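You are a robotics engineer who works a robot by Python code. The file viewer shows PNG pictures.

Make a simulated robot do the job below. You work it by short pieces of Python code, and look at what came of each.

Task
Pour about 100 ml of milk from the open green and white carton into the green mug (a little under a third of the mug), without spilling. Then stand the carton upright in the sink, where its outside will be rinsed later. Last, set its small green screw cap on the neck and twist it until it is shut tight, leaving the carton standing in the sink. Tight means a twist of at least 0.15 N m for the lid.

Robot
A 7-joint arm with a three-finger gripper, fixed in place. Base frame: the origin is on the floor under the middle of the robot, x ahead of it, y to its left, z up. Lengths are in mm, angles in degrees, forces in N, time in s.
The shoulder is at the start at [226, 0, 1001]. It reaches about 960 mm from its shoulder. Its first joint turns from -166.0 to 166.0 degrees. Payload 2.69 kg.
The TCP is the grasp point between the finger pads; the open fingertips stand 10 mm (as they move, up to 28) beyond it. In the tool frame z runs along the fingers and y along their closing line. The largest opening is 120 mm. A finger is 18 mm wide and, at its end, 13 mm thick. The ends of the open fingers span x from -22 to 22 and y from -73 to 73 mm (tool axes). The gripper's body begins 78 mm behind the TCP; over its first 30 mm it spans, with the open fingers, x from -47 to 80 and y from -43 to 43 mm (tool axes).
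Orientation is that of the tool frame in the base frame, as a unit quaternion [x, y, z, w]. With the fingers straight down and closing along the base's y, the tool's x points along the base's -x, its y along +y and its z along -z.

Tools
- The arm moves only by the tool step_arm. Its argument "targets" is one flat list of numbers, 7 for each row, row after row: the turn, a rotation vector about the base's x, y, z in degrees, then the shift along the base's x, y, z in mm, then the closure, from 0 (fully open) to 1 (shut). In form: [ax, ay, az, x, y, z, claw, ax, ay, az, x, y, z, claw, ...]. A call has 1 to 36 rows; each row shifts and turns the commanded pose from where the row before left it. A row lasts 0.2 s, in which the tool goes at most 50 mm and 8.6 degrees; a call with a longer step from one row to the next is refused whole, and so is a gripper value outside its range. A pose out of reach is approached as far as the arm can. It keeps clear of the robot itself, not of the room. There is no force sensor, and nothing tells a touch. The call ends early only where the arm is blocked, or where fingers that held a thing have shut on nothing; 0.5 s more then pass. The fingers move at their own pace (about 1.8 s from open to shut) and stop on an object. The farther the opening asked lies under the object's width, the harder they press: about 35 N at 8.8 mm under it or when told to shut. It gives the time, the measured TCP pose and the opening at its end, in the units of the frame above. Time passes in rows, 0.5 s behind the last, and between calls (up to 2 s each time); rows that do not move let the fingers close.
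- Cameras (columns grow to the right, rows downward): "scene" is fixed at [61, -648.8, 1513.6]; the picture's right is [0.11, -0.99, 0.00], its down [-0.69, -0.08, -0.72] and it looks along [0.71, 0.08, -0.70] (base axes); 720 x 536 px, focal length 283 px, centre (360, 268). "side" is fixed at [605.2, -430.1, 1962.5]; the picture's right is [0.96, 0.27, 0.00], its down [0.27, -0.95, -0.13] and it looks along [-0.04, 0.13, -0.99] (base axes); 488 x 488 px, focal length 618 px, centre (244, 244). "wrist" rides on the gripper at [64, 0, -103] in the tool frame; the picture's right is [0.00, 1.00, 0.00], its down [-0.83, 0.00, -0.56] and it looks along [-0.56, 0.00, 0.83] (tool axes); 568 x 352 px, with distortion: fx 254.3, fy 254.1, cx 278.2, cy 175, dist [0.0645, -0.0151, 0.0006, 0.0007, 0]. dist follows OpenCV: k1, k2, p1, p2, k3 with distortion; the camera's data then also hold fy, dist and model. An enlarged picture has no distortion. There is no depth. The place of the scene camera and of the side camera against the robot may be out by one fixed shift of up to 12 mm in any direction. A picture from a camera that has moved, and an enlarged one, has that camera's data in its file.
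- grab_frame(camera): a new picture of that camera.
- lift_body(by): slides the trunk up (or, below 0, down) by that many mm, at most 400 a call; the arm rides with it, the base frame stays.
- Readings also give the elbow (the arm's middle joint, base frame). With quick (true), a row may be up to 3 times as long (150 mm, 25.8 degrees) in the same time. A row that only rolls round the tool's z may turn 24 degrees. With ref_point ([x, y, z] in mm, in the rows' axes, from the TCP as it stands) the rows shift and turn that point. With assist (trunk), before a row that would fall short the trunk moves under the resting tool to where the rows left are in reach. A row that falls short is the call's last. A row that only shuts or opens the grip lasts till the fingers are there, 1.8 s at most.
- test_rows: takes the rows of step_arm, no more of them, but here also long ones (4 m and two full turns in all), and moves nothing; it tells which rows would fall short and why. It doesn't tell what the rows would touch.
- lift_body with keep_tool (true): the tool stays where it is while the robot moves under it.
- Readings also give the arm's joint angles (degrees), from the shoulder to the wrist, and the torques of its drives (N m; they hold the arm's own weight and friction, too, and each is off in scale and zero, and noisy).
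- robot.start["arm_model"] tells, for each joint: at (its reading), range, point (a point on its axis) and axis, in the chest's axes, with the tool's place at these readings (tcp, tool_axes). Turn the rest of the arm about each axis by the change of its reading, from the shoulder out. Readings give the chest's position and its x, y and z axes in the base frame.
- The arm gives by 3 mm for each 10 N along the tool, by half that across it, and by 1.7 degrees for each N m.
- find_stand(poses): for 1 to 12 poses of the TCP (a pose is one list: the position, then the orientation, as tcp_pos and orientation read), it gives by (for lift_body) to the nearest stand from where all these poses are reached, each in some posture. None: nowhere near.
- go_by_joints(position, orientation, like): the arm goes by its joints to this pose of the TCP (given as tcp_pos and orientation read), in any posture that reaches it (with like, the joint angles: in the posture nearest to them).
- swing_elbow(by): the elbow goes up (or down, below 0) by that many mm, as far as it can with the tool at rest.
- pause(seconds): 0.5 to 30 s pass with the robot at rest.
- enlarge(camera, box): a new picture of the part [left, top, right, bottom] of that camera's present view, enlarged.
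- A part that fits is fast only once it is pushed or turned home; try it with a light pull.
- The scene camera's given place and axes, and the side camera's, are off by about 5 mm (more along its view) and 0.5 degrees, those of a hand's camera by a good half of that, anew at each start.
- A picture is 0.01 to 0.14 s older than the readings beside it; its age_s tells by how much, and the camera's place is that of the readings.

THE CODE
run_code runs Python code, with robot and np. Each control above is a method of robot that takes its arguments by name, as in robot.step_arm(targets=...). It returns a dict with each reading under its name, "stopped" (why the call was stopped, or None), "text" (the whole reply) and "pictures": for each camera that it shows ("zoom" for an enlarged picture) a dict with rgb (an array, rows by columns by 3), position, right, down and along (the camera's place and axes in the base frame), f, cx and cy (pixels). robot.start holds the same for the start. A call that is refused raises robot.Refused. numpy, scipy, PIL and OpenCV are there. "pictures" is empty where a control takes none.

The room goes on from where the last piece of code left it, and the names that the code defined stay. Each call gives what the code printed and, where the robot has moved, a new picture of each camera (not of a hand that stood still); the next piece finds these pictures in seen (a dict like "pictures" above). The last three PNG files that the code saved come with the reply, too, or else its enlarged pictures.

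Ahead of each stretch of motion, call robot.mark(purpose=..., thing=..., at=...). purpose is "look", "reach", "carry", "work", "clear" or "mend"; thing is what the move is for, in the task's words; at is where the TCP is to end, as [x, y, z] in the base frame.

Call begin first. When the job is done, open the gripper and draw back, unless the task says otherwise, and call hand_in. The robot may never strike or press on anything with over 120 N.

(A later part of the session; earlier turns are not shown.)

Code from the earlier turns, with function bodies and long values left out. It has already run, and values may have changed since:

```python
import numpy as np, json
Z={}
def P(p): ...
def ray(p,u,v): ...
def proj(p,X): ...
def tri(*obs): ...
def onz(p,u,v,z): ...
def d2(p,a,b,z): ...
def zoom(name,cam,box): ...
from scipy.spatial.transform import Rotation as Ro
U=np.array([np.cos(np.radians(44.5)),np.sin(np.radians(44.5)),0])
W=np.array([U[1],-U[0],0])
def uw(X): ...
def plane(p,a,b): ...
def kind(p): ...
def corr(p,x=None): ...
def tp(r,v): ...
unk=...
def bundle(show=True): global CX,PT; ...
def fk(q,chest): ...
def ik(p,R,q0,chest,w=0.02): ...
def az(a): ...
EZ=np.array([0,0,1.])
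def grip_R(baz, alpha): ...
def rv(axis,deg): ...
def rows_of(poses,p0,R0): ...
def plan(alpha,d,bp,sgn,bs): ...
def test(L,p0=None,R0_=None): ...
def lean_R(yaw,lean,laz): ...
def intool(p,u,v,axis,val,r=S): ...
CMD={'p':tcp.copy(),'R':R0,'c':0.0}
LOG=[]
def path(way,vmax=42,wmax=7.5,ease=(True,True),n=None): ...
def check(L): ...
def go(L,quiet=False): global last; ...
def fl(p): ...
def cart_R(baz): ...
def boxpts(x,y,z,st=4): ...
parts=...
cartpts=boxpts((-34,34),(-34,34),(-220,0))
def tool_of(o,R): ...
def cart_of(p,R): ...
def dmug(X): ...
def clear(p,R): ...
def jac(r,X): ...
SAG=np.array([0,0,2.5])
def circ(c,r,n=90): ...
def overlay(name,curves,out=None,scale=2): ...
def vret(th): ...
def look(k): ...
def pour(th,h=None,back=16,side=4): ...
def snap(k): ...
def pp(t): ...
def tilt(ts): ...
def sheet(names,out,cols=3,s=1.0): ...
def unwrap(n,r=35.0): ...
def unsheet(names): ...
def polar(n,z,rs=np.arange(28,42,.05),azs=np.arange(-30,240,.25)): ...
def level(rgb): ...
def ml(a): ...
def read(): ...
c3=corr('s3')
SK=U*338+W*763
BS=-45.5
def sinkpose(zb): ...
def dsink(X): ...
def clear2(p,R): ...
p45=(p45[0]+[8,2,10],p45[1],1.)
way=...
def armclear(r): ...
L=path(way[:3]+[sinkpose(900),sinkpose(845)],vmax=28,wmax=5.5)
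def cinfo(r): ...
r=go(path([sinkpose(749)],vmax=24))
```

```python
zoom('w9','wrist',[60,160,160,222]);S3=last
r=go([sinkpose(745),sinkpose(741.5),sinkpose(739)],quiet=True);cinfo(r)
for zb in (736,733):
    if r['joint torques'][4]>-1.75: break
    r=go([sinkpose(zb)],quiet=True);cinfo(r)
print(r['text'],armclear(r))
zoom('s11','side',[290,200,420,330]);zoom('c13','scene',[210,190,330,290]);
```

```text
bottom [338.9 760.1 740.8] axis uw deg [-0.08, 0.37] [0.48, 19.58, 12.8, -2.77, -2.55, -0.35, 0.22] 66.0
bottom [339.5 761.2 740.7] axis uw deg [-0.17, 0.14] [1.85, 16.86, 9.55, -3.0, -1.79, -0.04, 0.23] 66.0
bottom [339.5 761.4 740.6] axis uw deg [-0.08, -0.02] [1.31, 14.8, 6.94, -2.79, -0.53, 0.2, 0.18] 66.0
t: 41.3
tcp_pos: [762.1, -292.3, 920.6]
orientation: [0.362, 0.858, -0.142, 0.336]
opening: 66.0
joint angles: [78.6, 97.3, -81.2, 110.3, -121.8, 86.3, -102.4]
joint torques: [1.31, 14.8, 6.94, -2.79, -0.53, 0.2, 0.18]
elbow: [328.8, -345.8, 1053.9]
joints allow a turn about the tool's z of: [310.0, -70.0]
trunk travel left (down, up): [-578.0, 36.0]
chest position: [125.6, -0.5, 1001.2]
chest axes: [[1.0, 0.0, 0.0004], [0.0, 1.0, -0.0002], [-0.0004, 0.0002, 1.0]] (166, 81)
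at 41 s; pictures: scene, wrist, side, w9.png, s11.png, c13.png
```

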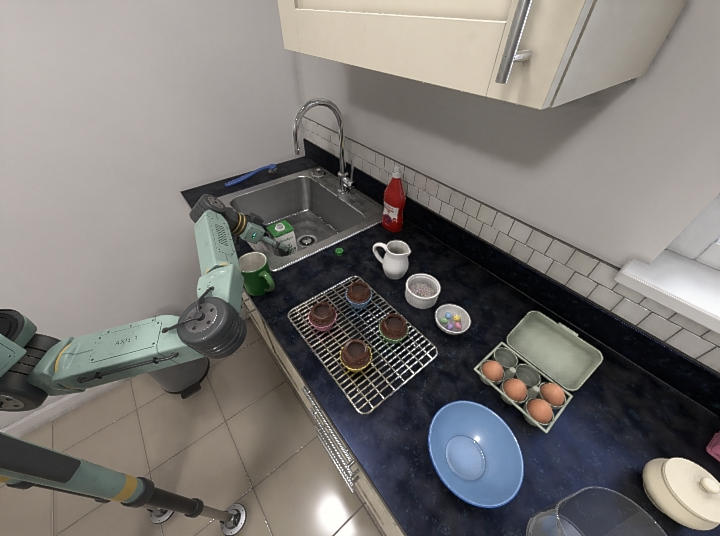

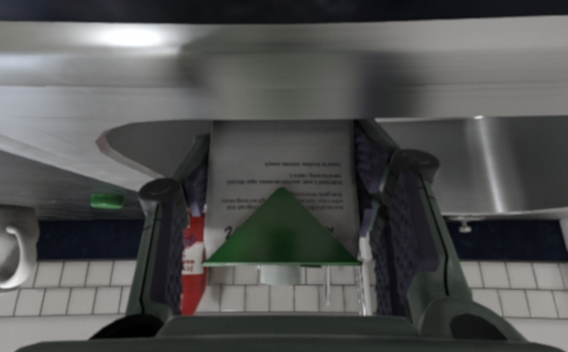

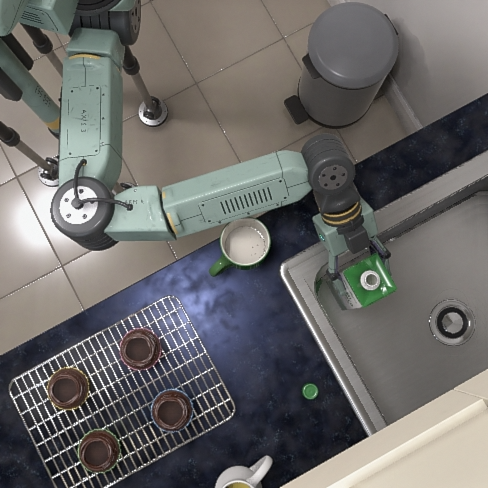

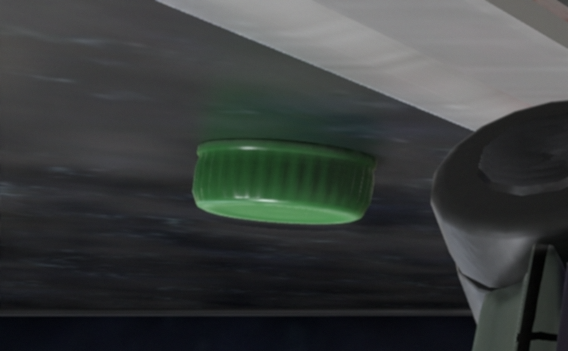

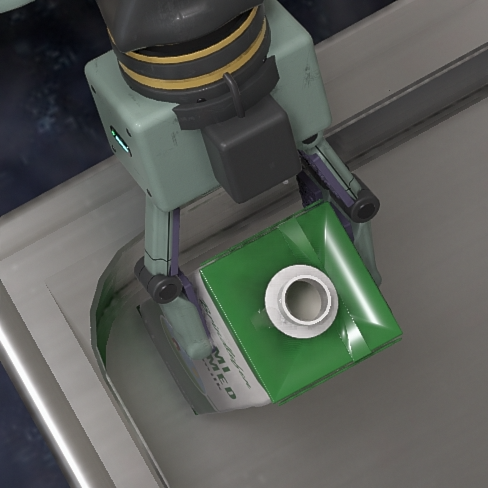

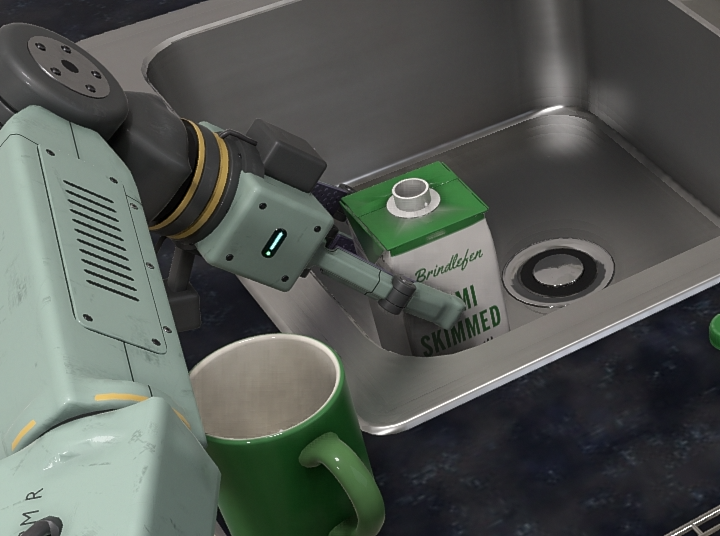

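```python
S4=last
unk['cap']+=[('w8',272,198),('w9',279,211)]
unk['neckS']=[('s11',308,300),('c13',410,187)]
bundle();CAP=PT['cap'].copy()
o,Rc=cart_of(np.array(S4['tcp_pos']),Ro.from_quat(S4['orientation']));print('neck by grip',o+Rc.apply([0,0,11.5]))
for n in ('w9','w8','c3'): overlay(n,[circ(CAP,12,50),circ(CAP-EZ*10.5,13.6,50)])
def cappose(ztip,lean,c,yaw=-135):
    R=lean_R(yaw,lean,-45);return (np.array([CAP[0],CAP[1],ztip])-R.apply([0,0,27.5]),R,c)
p0,Rs,_=sinkpose(738)
OPEN=.62
wayc=[(p0+EZ*45-W*14,Rs,.2),(p0+EZ*112-W*15-U*8,grip_R(-50,53),.25),(U*215+W*830+EZ*1020,grip_R(-100,76),.5),cappose(945,8,OPEN)]
NK=PT['neckS']
tw=[(NK+EZ*60,grip_R(-15,90),1),(NK+EZ*18,grip_R(-15,90),1)]+[(NK+EZ*18,grip_R(y,90),1) for y in (-120,-230,-340,-350)]
print(check(wayc+[cappose(913,5,OPEN),cappose(960,8,1)]+tw))
```

```text
cost 17.270933195316868 [-5.06, -3.35, -0.98, -0.63, 2.02, 3.42, 0.18, -0.03, -0.38, -1.03, 0.89, -6.11, 0.01, -0.12, -0.47, -1.68, -2.14, -0.22, 0.09, -0.12, 0.06]
neck [ 638.5 -446.2 1142.1] [[0.0, 0.1], [-0.1, 0.4], [0.2, 0.4]]
t1 [ 595.2 -430.9 1130.5] [[-0.3, -0.2], [0.2, -0.1], [0.2, -0.1]]
t2 [ 622.9 -489.9 1130.7] [[0.1, -0.0], [-0.0, 0.1], [-0.0, 0.1]]
t3 [ 653.8 -402.6 1131. ] [[-0.4, 0.3], [-0.2, 0.3], [0.5, 0.2]]
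t4 [ 682.3 -461.6 1130.8] [[0.1, -0.1], [0.1, 0.2], [-0.0, 0.2]]
cap [ 735.1 -508.4  920.6] [[0.3, 0.1], [-0.0, -0.3], [-0.9, -0.2], [0.6, -0.1]]
mug [ 563.2 -309.1 1005. ] [[-0.0, -0.0], [0.0, -0.0]]
drain [ 991.2 -314.4  739.1] [[0.2, -0.6], [-0.2, -0.0], [0.4, 0.1]]
sinkc [ 628.5 -322.3  915.4] [[-3.4, 2.6], [2.2, -0.1], [-1.0, -2.7]]
neck45 [ 577.4 -294.4 1119.5] [[-0.3, -0.1], [0.2, 0.0], [0.3, -0.1]]
neckS [ 776.1 -307.6  973.2] [[-0.0, -0.1], [0.1, -0.0]]
[('g1', [0.9, 0.3]), ('g1', [-0.3, 0.4]), ('g1', [-0.1, -0.1]), ('g1', [-0.8, -0.2]), ('g2', [0.7, -0.8]), ('w2', [0.1, -0.5]), ('w2', [-0.5, -0.2]), ('g3', [-0.3, -0.1]), ('g3', [-0.2, 0.2]), ('g3', [-0.3, -0.5]), ('g3', [-0.1, 0.4]), ('c8', [-0.3, -0.7]), ('c8', [-0.6, -0.6]), ('s7', [0.4, 0.6]), ('s7', [0.8, 0.1])]
neck by grip [ 775.5 -305.3  972.1]
every row is in reach
at 41 s; pictures: scene, wrist, side, ov_w9.png, ov_w8.png, ov_c3.png
```

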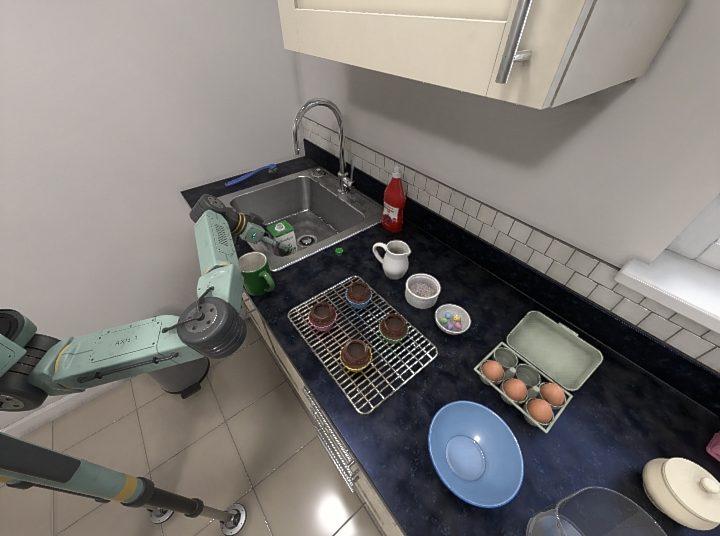

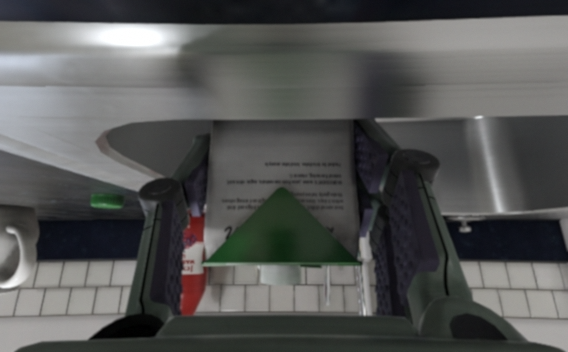

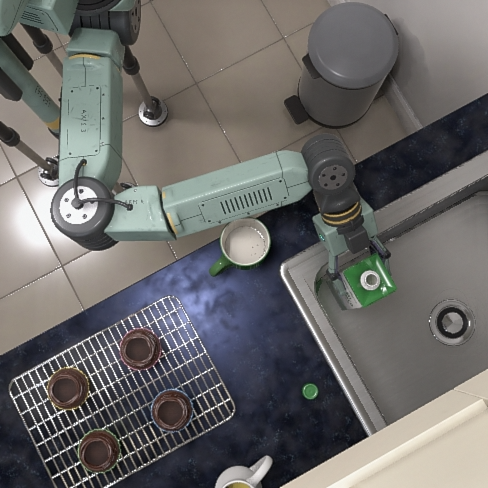

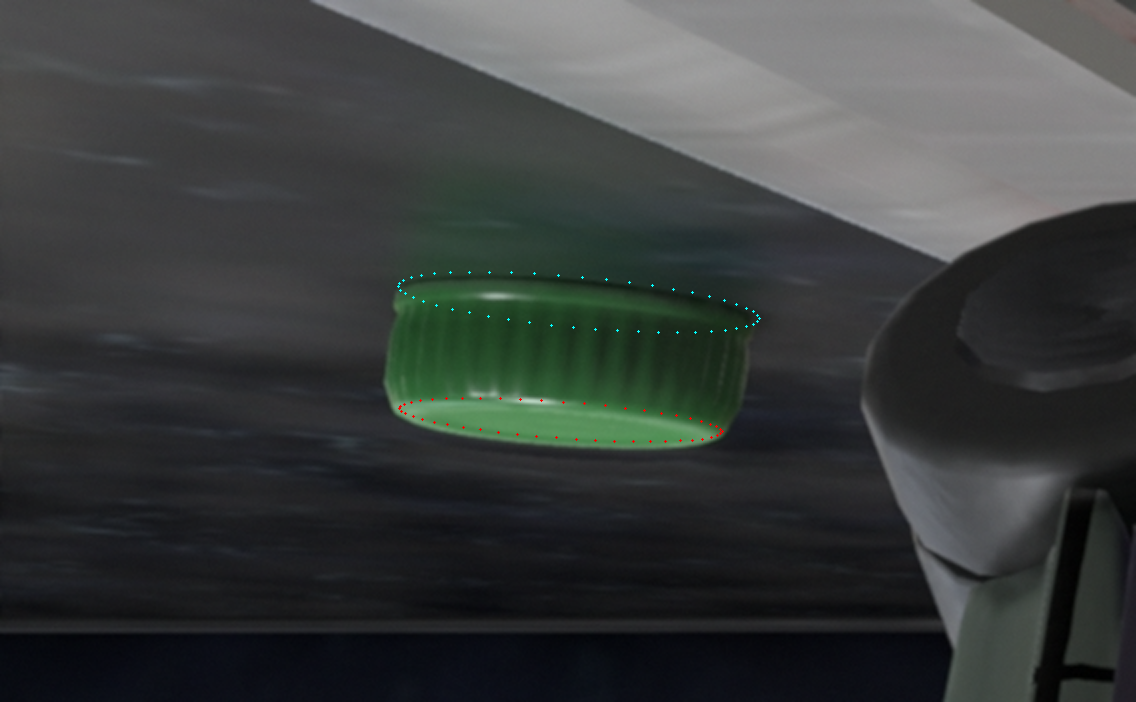

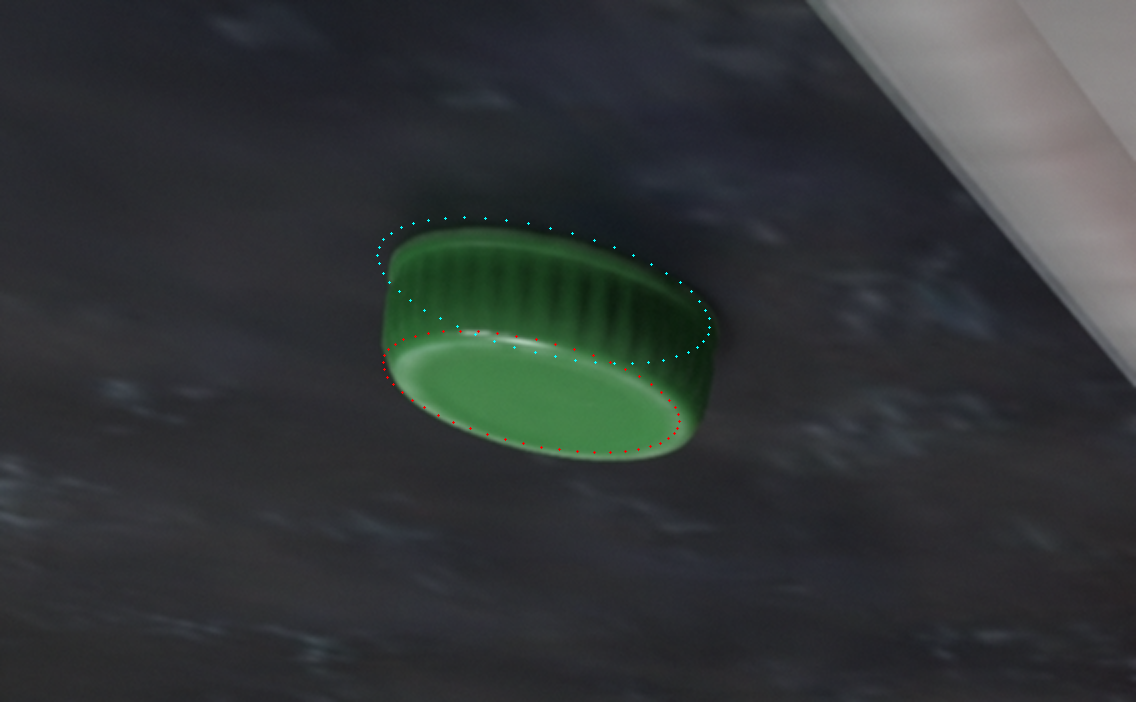

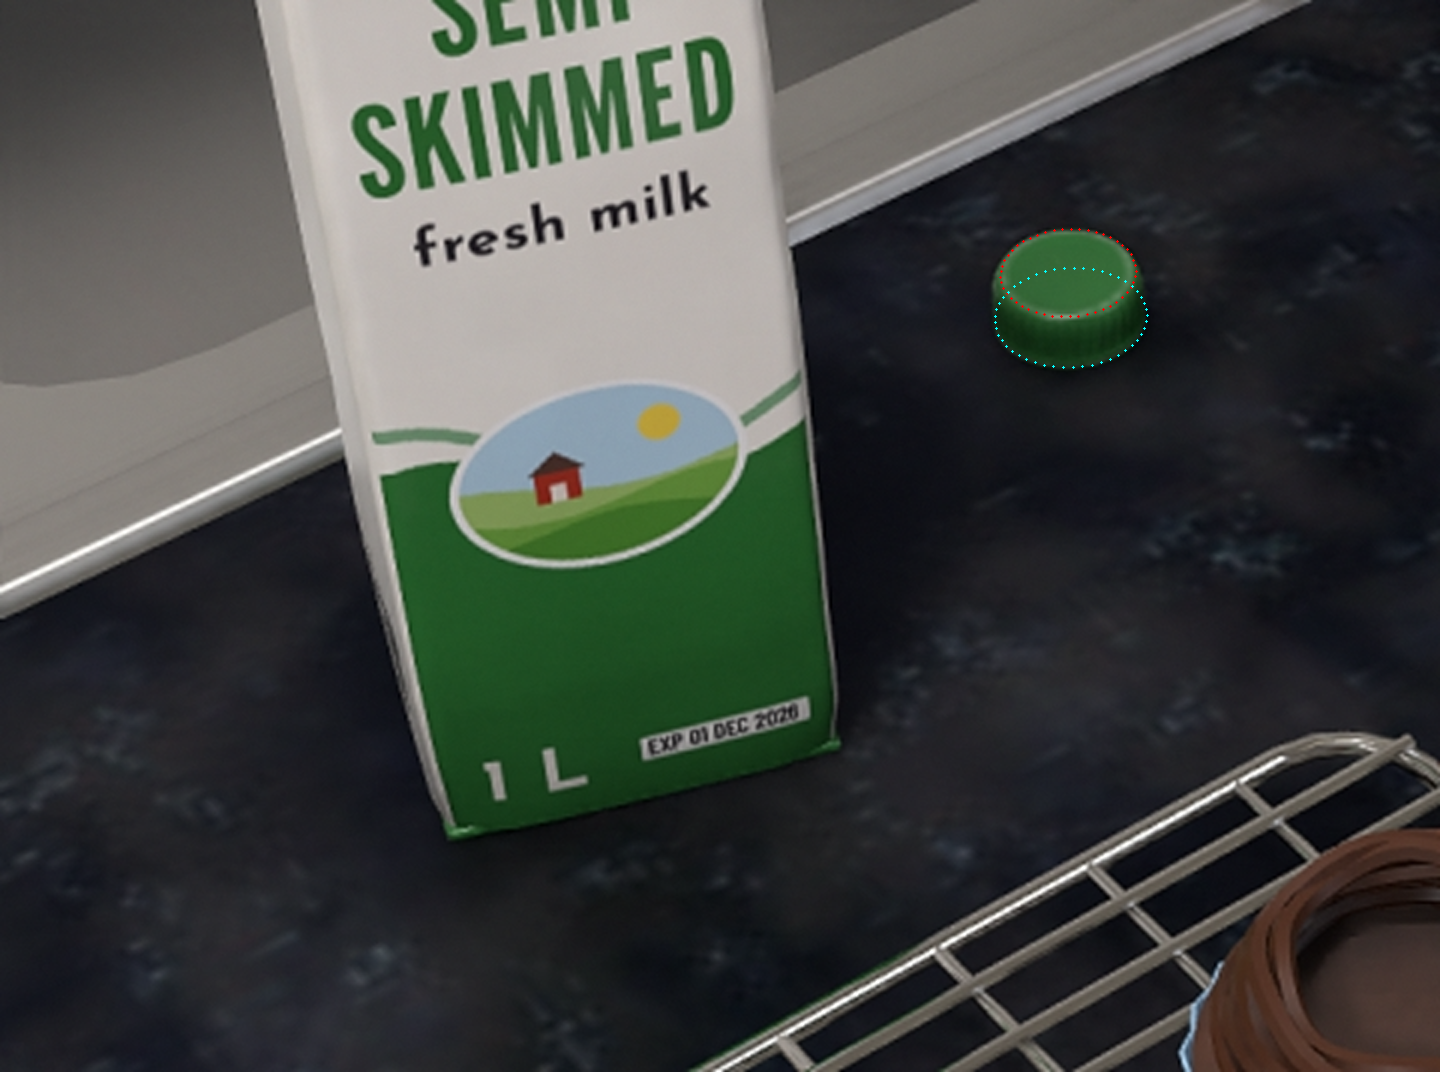

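```python
oS,RS=o,Rc
def dcart(X):
    Y=RS.inv().apply(X-oS);return np.linalg.norm(np.maximum(np.stack([abs(Y[:,0])-34,abs(Y[:,1])-34,Y[:,2]-12],1),0),axis=1).min()
def fing(c):
    h=(1-c)*60;return np.vstack([boxpts((-9,9),(-h-14,-h),(-30,28)),boxpts((-22,22),(h,h+14),(-30,28))])
save=dict(CMD);CMD.update(p=sinkpose(737)[0],c=.2)
L=path(wayc,vmax=32,wmax=7.8);CMD.update(save)
cl=[round(min(dcart(p+R.apply(fing(c))),dcart(p+R.apply(parts['cam'])))) for p,R,c in L];print(cl)
print([round(min(dmug(p+R.apply(v)) for v in parts.values())) for p,R,c in L])
assert min(cl)>=10
robot.mark(purpose='clear',thing='green and white carton',at=fl(wayc[1][0]))
go([(sinkpose(737)[0],Rs,1.),(sinkpose(737)[0],Rs,.2)])
robot.mark(purpose='reach',thing='small green screw cap',at=fl(cappose(913.5,5,OPEN)[0]))
H=go(L)
zoom('w10','wrist',[200,110,360,210]);zoom('s12','side',[330,240,412,322]);zoom('c14','scene',[305,215,375,268]);
```

```text
[12, 13, 10, 7, 24, 24, 23, 22, 21, 33, 56, 79, 98, 113, 111, 111, 112, 113]
[64, 71, 77, 90, 96, 93, 93, 95, 100, 108, 117, 127, 135, 142, 149, 155, 160, 162]
Traceback (most recent call last):
  File "code37", line 11, in <module>
    assert min(cl)>=10
           ^^^^^^^^^^^
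AssertionError
at 41 s; pictures: none, as the robot has not moved
```

```python
wayc=[(p0+EZ*72-W*22,Rs,.2),(p0+EZ*118-W*15-U*22,grip_R(-54,55),.25),(U*215+W*830+EZ*1015,grip_R(-100,76),.5),cappose(940,8,OPEN)]
save=dict(CMD);CMD.update(p=sinkpose(737)[0],c=.2)
L=path(wayc,vmax=32,wmax=7.8);CMD.update(save)
cl=[round(min(dcart(p+R.apply(fing(c))),dcart(p+R.apply(parts['cam'])))) for p,R,c in L];print(cl)
t=check(L);print(t)
assert min(cl)>=10 and 'every row' in t
robot.mark(purpose='clear',thing='green and white carton',at=fl(wayc[0][0]))
go([(sinkpose(737)[0],Rs,1.),(sinkpose(737)[0],Rs,.2)])
robot.mark(purpose='reach',thing='small green screw cap',at=fl(cappose(913.5,5,OPEN)[0]))
H=go(L)
zoom('w10','wrist',[200,80,360,180]);zoom('s12','side',[330,240,412,322]);zoom('c14','scene',[305,215,375,268]);
```

```text
[14, 12, 14, 7, 27, 30, 29, 26, 23, 34, 56, 77, 96, 107, 105, 106, 108, 110]
every row is in reach
Traceback (most recent call last):
  File "code38", line 7, in <module>
    assert min(cl)>=10 and 'every row' in t
           ^^^^^^^^^^^^^^^^^^^^^^^^^^^^^^^^
AssertionError
at 41 s; pictures: scene, wrist, side
```

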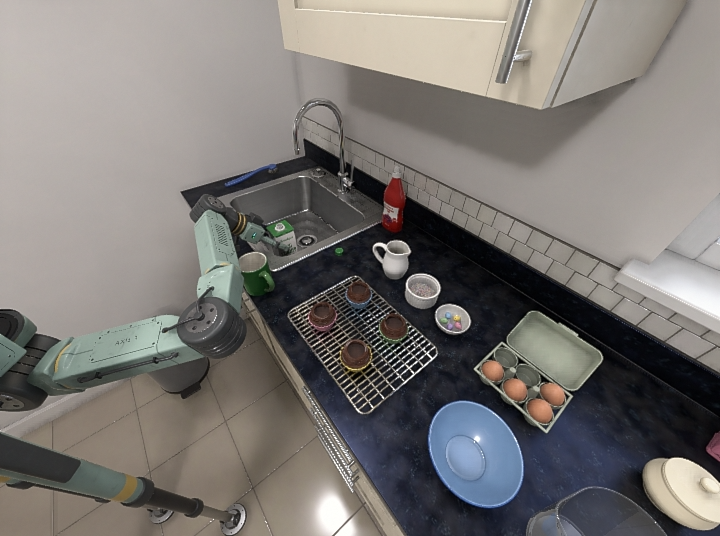

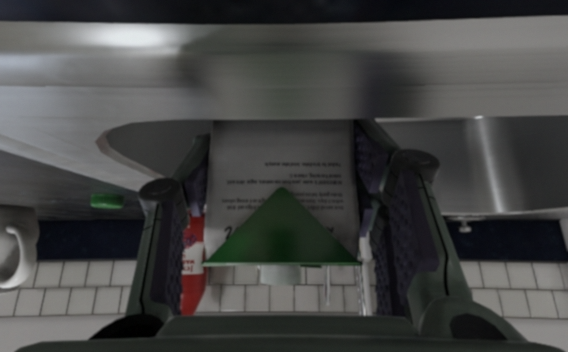

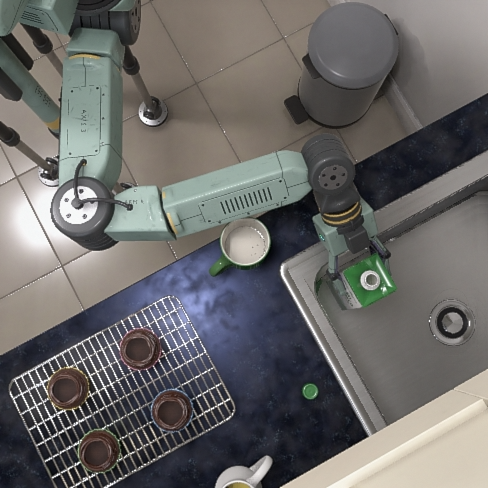

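```python
def dcart(X):
    Y=RS.inv().apply(X-oS)
    return min(np.linalg.norm(np.maximum(np.stack([abs(Y[:,0])-a,abs(Y[:,1])-a,Y[:,2]-h],1),0),axis=1).min() for a,h in ((34,1),(12,12)))
cl=[round(min(dcart(p+R.apply(fing(c))),dcart(p+R.apply(parts['cam'])))) for p,R,c in L];print(cl)
assert min(cl)>=10
robot.mark(purpose='clear',thing='green and white carton',at=fl(wayc[0][0]))
go([(sinkpose(737)[0],Rs,1.),(sinkpose(737)[0],Rs,.2)])
robot.mark(purpose='reach',thing='small green screw cap',at=fl(cappose(913.5,5,OPEN)[0]))
H=go(L)
zoom('w10','wrist',[200,80,360,180]);zoom('s12','side',[330,240,412,322]);zoom('c14','scene',[305,215,375,268]);
```

```text
[14, 12, 14, 14, 36, 31, 29, 27, 34, 41, 60, 80, 99, 115, 115, 116, 117, 118]
t: 42.2
tcp_pos: [761.8, -294.1, 920.0]
orientation: [0.362, 0.858, -0.142, 0.336]
opening: 96.7
joint angles: [78.7, 97.3, -81.3, 110.2, -121.9, 86.2, -102.4]
joint torques: [0.82, 16.1, 9.24, -2.14, -1.16, -0.12, 0.24]
elbow: [330.7, -343.4, 1050.3]
joints allow a turn about the tool's z of: [310.0, -70.0]
trunk travel left (down, up): [-578.0, 36.0]
chest position: [125.9, -0.7, 1001.0]
chest axes: [[1.0, 0.0, 0.0], [0.0, 1.0, 0.0], [0.0, 0.0, 1.0]]
err [-0.5  0.3  0.5] [0.04, -0.07, -0.24]
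t: 46.8
tcp_pos: [731.4, -505.7, 966.2]
orientation: [0.922, 0.382, 0.027, 0.063]
opening: 45.5
joint angles: [61.5, 102.6, -75.1, 32.7, -97.8, 101.0, -73.8]
joint torques: [1.02, 24.18, 3.91, 0.4, -0.02, -0.17, 0.19]
elbow: [420.0, -291.6, 1088.6]
joints allow a turn about the tool's z of: [240.0, -90.0]
trunk travel left (down, up): [-578.0, 36.0]
chest position: [125.9, -0.7, 1001.1]
chest axes: [[1.0, 0.0, 0.0], [0.0, 1.0, 0.0], [0.0, 0.0, 1.0]]
err [-1.  0. -1.] [0.17, 0.03, 0.02]
at 47 s; pictures: scene, wrist, side, w10.png, s12.png, c14.png
```

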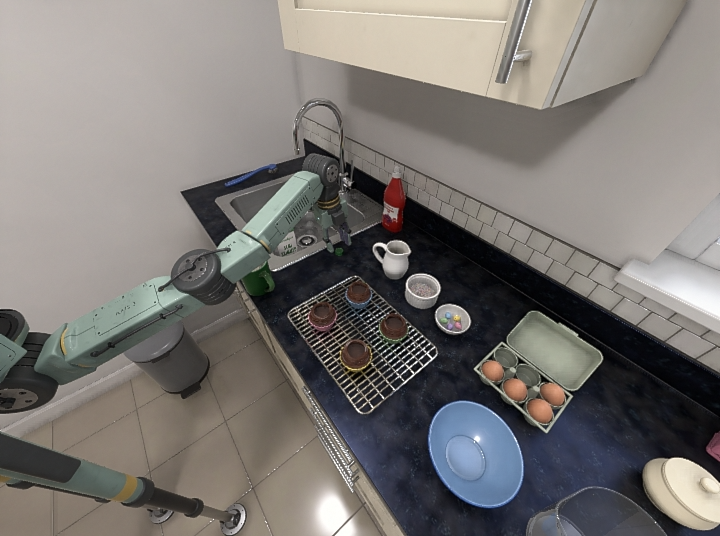

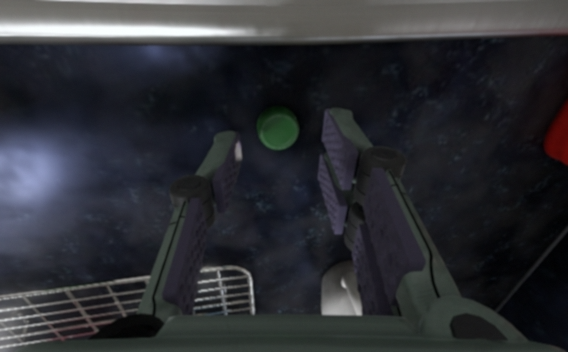

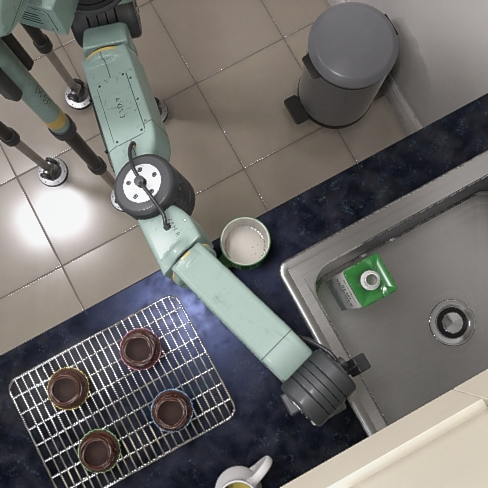

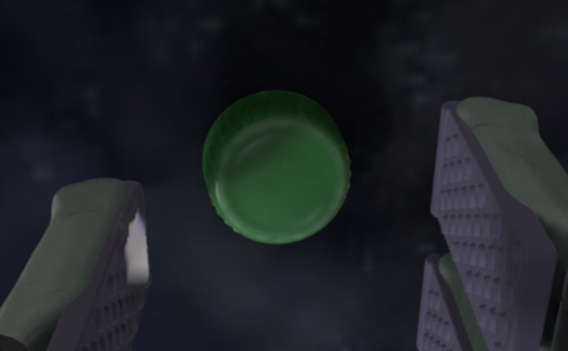

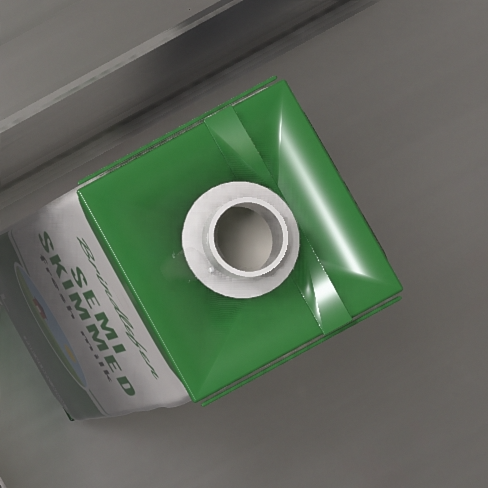

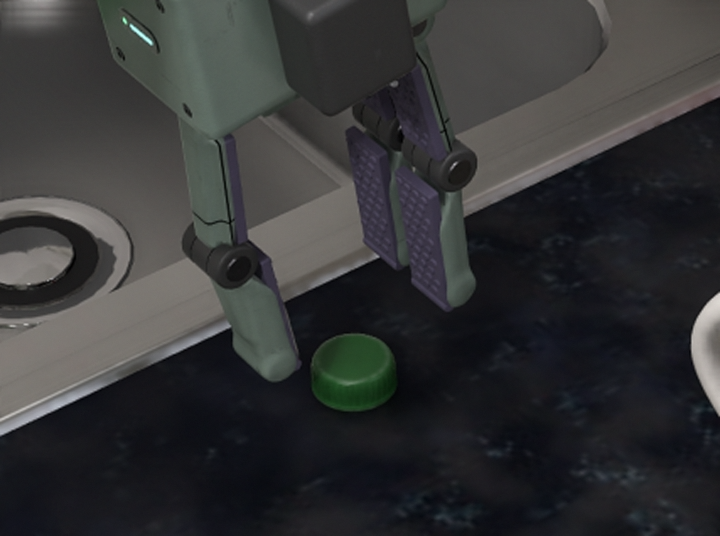

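```python
print('cap',proj(corr('w10'),CAP),'seen',(278,182),tri((corr('w10'),278,182),(corr('c14'),353,359)))
for v in ([22,22.75,27.5],[4,22.75,27.5],[-4,22.75,27.5],[-22,22.75,27.5],[9,-22.75,27.5],[-9,-22.75,27.5]): print(v,proj(corr('w10'),tp(H,v)),proj(corr('c14'),tp(H,v)))
Ri=Ro.from_quat(H['orientation']).inv()
for a,b in (((443,102),(363,243)),((431,211),(397,270)),((148,280),(301,366))):
    X,e=tri((corr('w10'),)+a,(corr('c14'),)+b);print(Ri.apply(X-H['tcp_pos']),e)
print(armclear(H))
```

```text
cap [[276.5 180.5]] seen (278, 182) (array([ 734.9, -508.6,  920.4]), array([-0.1,  0.3, -0.1]))
[22, 22.75, 27.5] [[442.5  98.1]] [[367.1 244.5]]
[4, 22.75, 27.5] [[430.5 208.6]] [[400.3 272.5]]
[-4, 22.75, 27.5] [[425.7 252.9]] [[415.3 285.1]]
[-22, 22.75, 27.5] [[415.8 343.4]] [[449.7 314.1]]
[9, -22.75, 27.5] [[142.1 178.5]] [[274.1 336.4]]
[-9, -22.75, 27.5] [[150.6 278.4]] [[307.1 366.2]]
[22.1 22.1 26. ] [-0.3  0.4 -0.2]
[ 4.4 22.3 26.1] [-0.2  0.2 -0.1]
[ -8.5 -23.7  26.7] [-0.3  0.7 -0.1]
(190, 115)
at 47 s; pictures: none, as the robot has not moved
```

```python
CAP=np.array([735.0,-508.5,920.5])
p,R,c=cappose(913.0,5,.69);p=p+[.7,0,1.0]
L=path([(p,R,c)],vmax=10);t=check(L);print(t);assert 'every row' in t
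r=go(L);tip=tp(r,[0,0,27.5]);print('tip',tip)
e=np.array([CAP[0],CAP[1],913.0])-tip
zoom('w11','wrist',[200,110,360,210])
if np.linalg.norm(e)<3:
    GC=go([(p+e*(np.linalg.norm(e)>.9),R,1.0)]+([(p+e,R,1.0)]*2 if np.linalg.norm(e)>.9 else []));print('tip',tp(GC,[0,0,27.5]))
zoom('w12','wrist',[200,110,360,210]);zoom('c15','scene',[315,228,365,266]);
```

```text
every row is in reach
t: 48.2
tcp_pos: [732.9, -505.9, 939.9]
orientation: [0.923, 0.383, 0.018, 0.038]
opening: 36.6
joint angles: [57.8, 101.4, -76.5, 25.4, -98.1, 101.3, -77.3]
joint torques: [1.26, 24.93, 3.07, 0.48, 0.07, 0.06, 0.13]
elbow: [445.4, -280.9, 1082.6]
joints allow a turn about the tool's z of: [250.0, -90.0]
trunk travel left (down, up): [-578.0, 36.0]
chest position: [126.0, -0.6, 1001.1]
chest axes: [[1.0, 0.0, -0.0002], [0.0, 1.0, -0.0002], [0.0002, 0.0002, 1.0]]
err [-1.1  0.9 -1.5] [0.3, -0.03, 0.08]
tip [ 734.6 -507.4  912.5]
t: 48.9
tcp_pos: [732.7, -507.5, 940.2]
orientation: [0.922, 0.383, 0.018, 0.042]
opening: 27.0
joint angles: [58.0, 101.4, -76.6, 25.9, -98.3, 101.0, -77.1]
joint torques: [0.99, 25.36, 3.03, 0.53, 0.0, -0.01, 0.16]
elbow: [444.7, -281.9, 1082.1]
joints allow a turn about the tool's z of: [250.0, -90.0]
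trunk travel left (down, up): [-578.0, 36.0]
chest position: [125.9, -0.7, 1001.1]
chest axes: [[1.0, 0.0, 0.0], [0.0, 1.0, 0.0], [0.0, 0.0, 1.0]]
err [-1.7  0.4 -1.7] [-0.13, -0.21, 0.12]
tip [ 734.5 -509.3  912.8]
at 49 s; pictures: scene, wrist, side, w11.png, w12.png, c15.png
```

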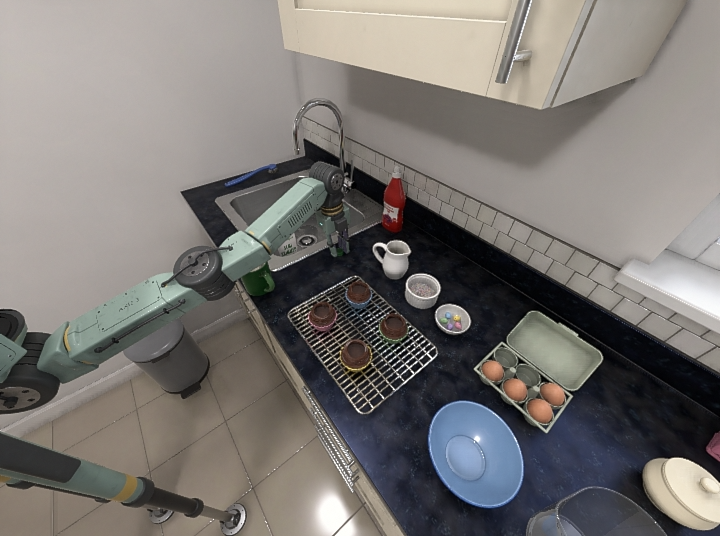

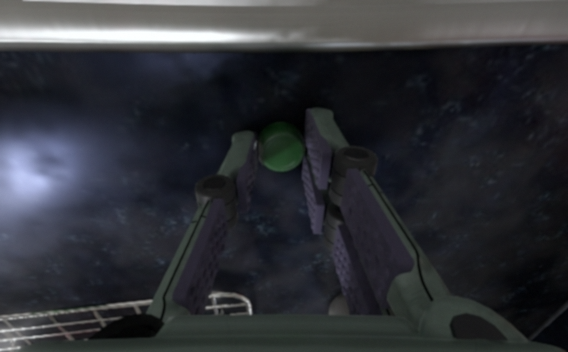

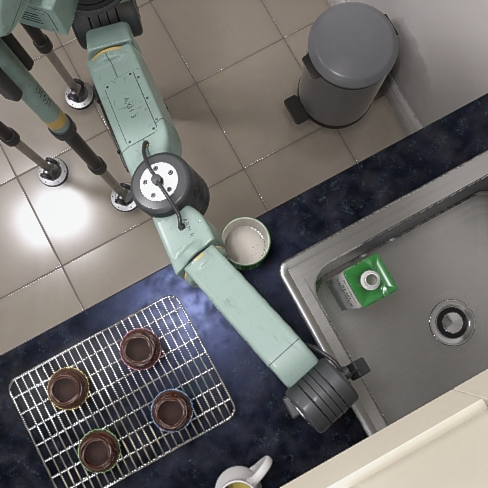

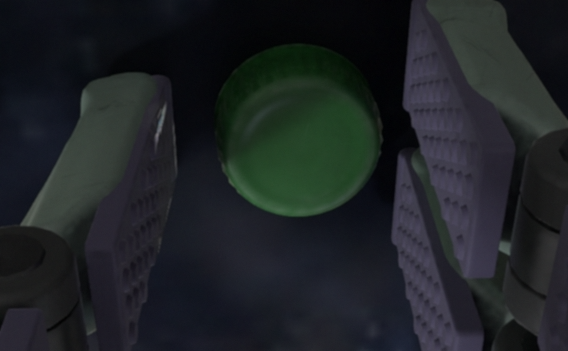

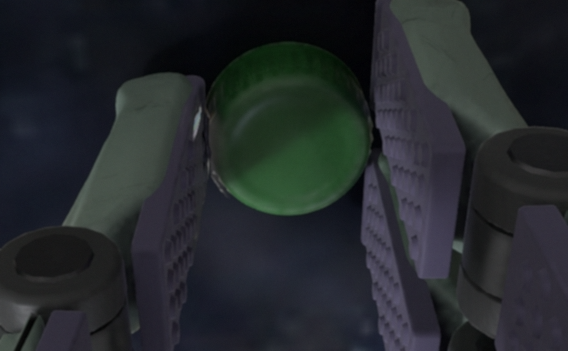

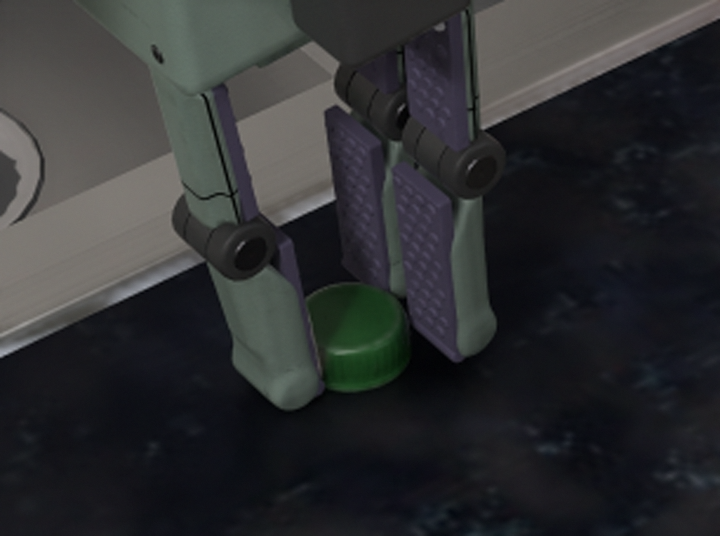

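```python
NK=onz(corr('s12'),250,237,973.0);print(NK)
Y0=-14
pc=cappose(945,9,1.0)
wayk=[(pc[0]+[-3,8,0],rv(EZ,8)*pc[1],1.),(np.array([752,-410,1020.]),lean_R(-75,4,-45),1.),(NK+EZ*45+[0,1,0],grip_R(Y0,90),1.)]
L=path(wayk,vmax=22,wmax=8.2);t=check(L);print(len(L),t);assert 'every row' in t
print([round(dcart(p+R.apply(fing(.77)+[0,0,3]))) for p,R,c in L])
robot.mark(purpose='carry',thing='small green screw cap to the neck',at=fl(NK+EZ*22))
H2=go(L)
zoom('w13','wrist',[200,80,360,180]);zoom('w14','wrist',[200,110,360,210]);zoom('c16','scene',[250,198,305,239]);
```

```text
[ 776.1 -307.6  973. ]
18 every row is in reach
[138, 138, 130, 116, 101, 87, 72, 57, 43, 31, 27, 22, 16, 15, 15, 15, 15, 14]
t: 53.1
tcp_pos: [775.7, -305.3, 1016.4]
orientation: [0.12, 0.993, -0.001, -0.003]
opening: 27.0
joint angles: [56.0, 107.2, -75.6, 51.8, -84.8, 112.0, -167.2]
joint torques: [1.31, 21.71, 7.1, -1.74, -0.11, 0.25, 0.12]
elbow: [442.9, -263.3, 1116.6]
joints allow a turn about the tool's z of: [340.0, 0.0]
trunk travel left (down, up): [-578.0, 36.0]
chest position: [126.0, -0.7, 1001.7]
chest axes: [[1.0, 0.0, -0.0001], [0.0, 1.0, 0.0], [0.0001, 0.0, 1.0]]
err [-0.4  1.3 -1.6] [-0.07, 0.36, 0.22]
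at 53 s; pictures: scene, wrist, side, w13.png, w14.png, c16.png
```

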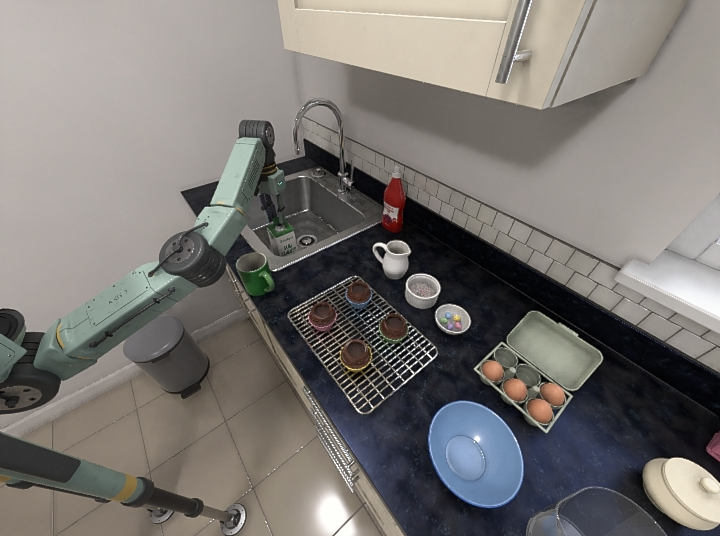

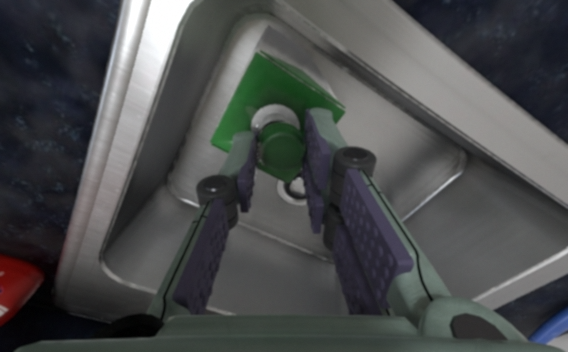

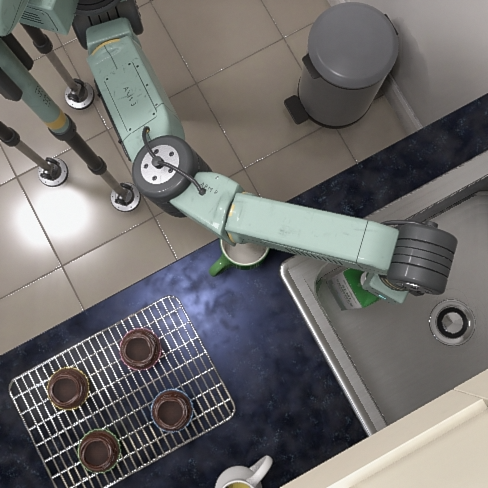

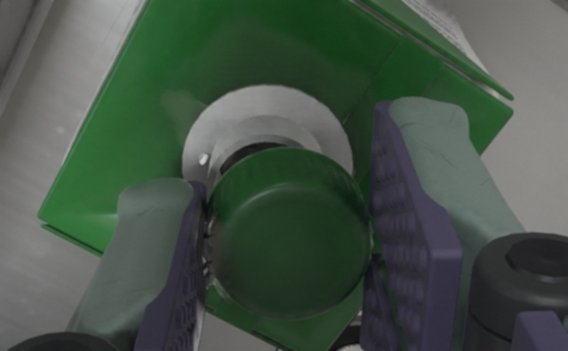

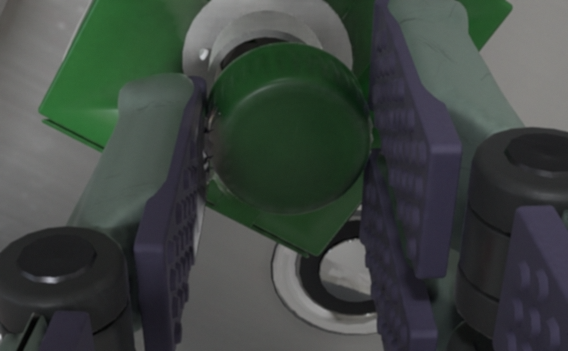

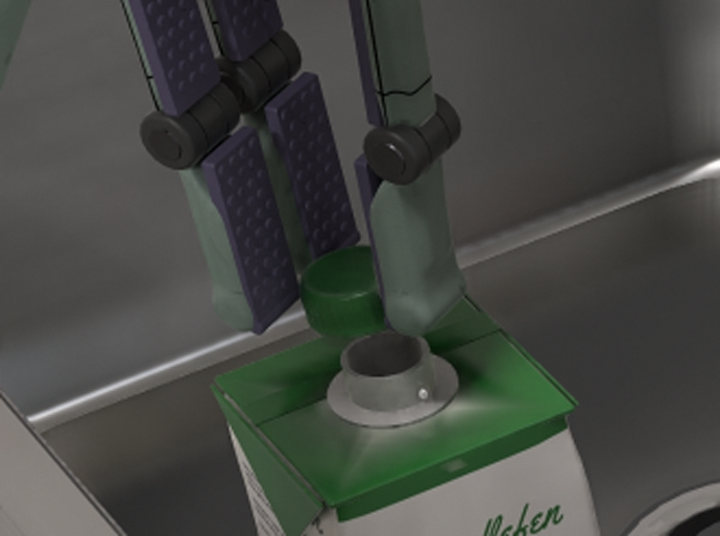

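```python
def bright(n,g=1.8):
    Z[n+'b']=dict(Z[n]);Z[n+'b']['rgb']=np.clip(Z[n]['rgb']*g,0,255).astype(np.uint8);return n+'b'
cs=[tp(H2,circ([0,0,20.2],12,50)),tp(H2,circ([0,0,30.2],13.5,50)),circ(NK,10.9,50),circ(NK-EZ*10.5,16,50)]
overlay(bright('w13'),cs,scale=2.4);overlay(bright('c16'),cs)
r=LOG[-3]
overlay(bright('w11',2.2),[circ(CAP-EZ*.3,12,50),circ(CAP-EZ*10.3,13.5,50)],scale=2.4)
```

```text
at 53 s; pictures: ov_w13b.png, ov_c16b.png, ov_w11b.png
```

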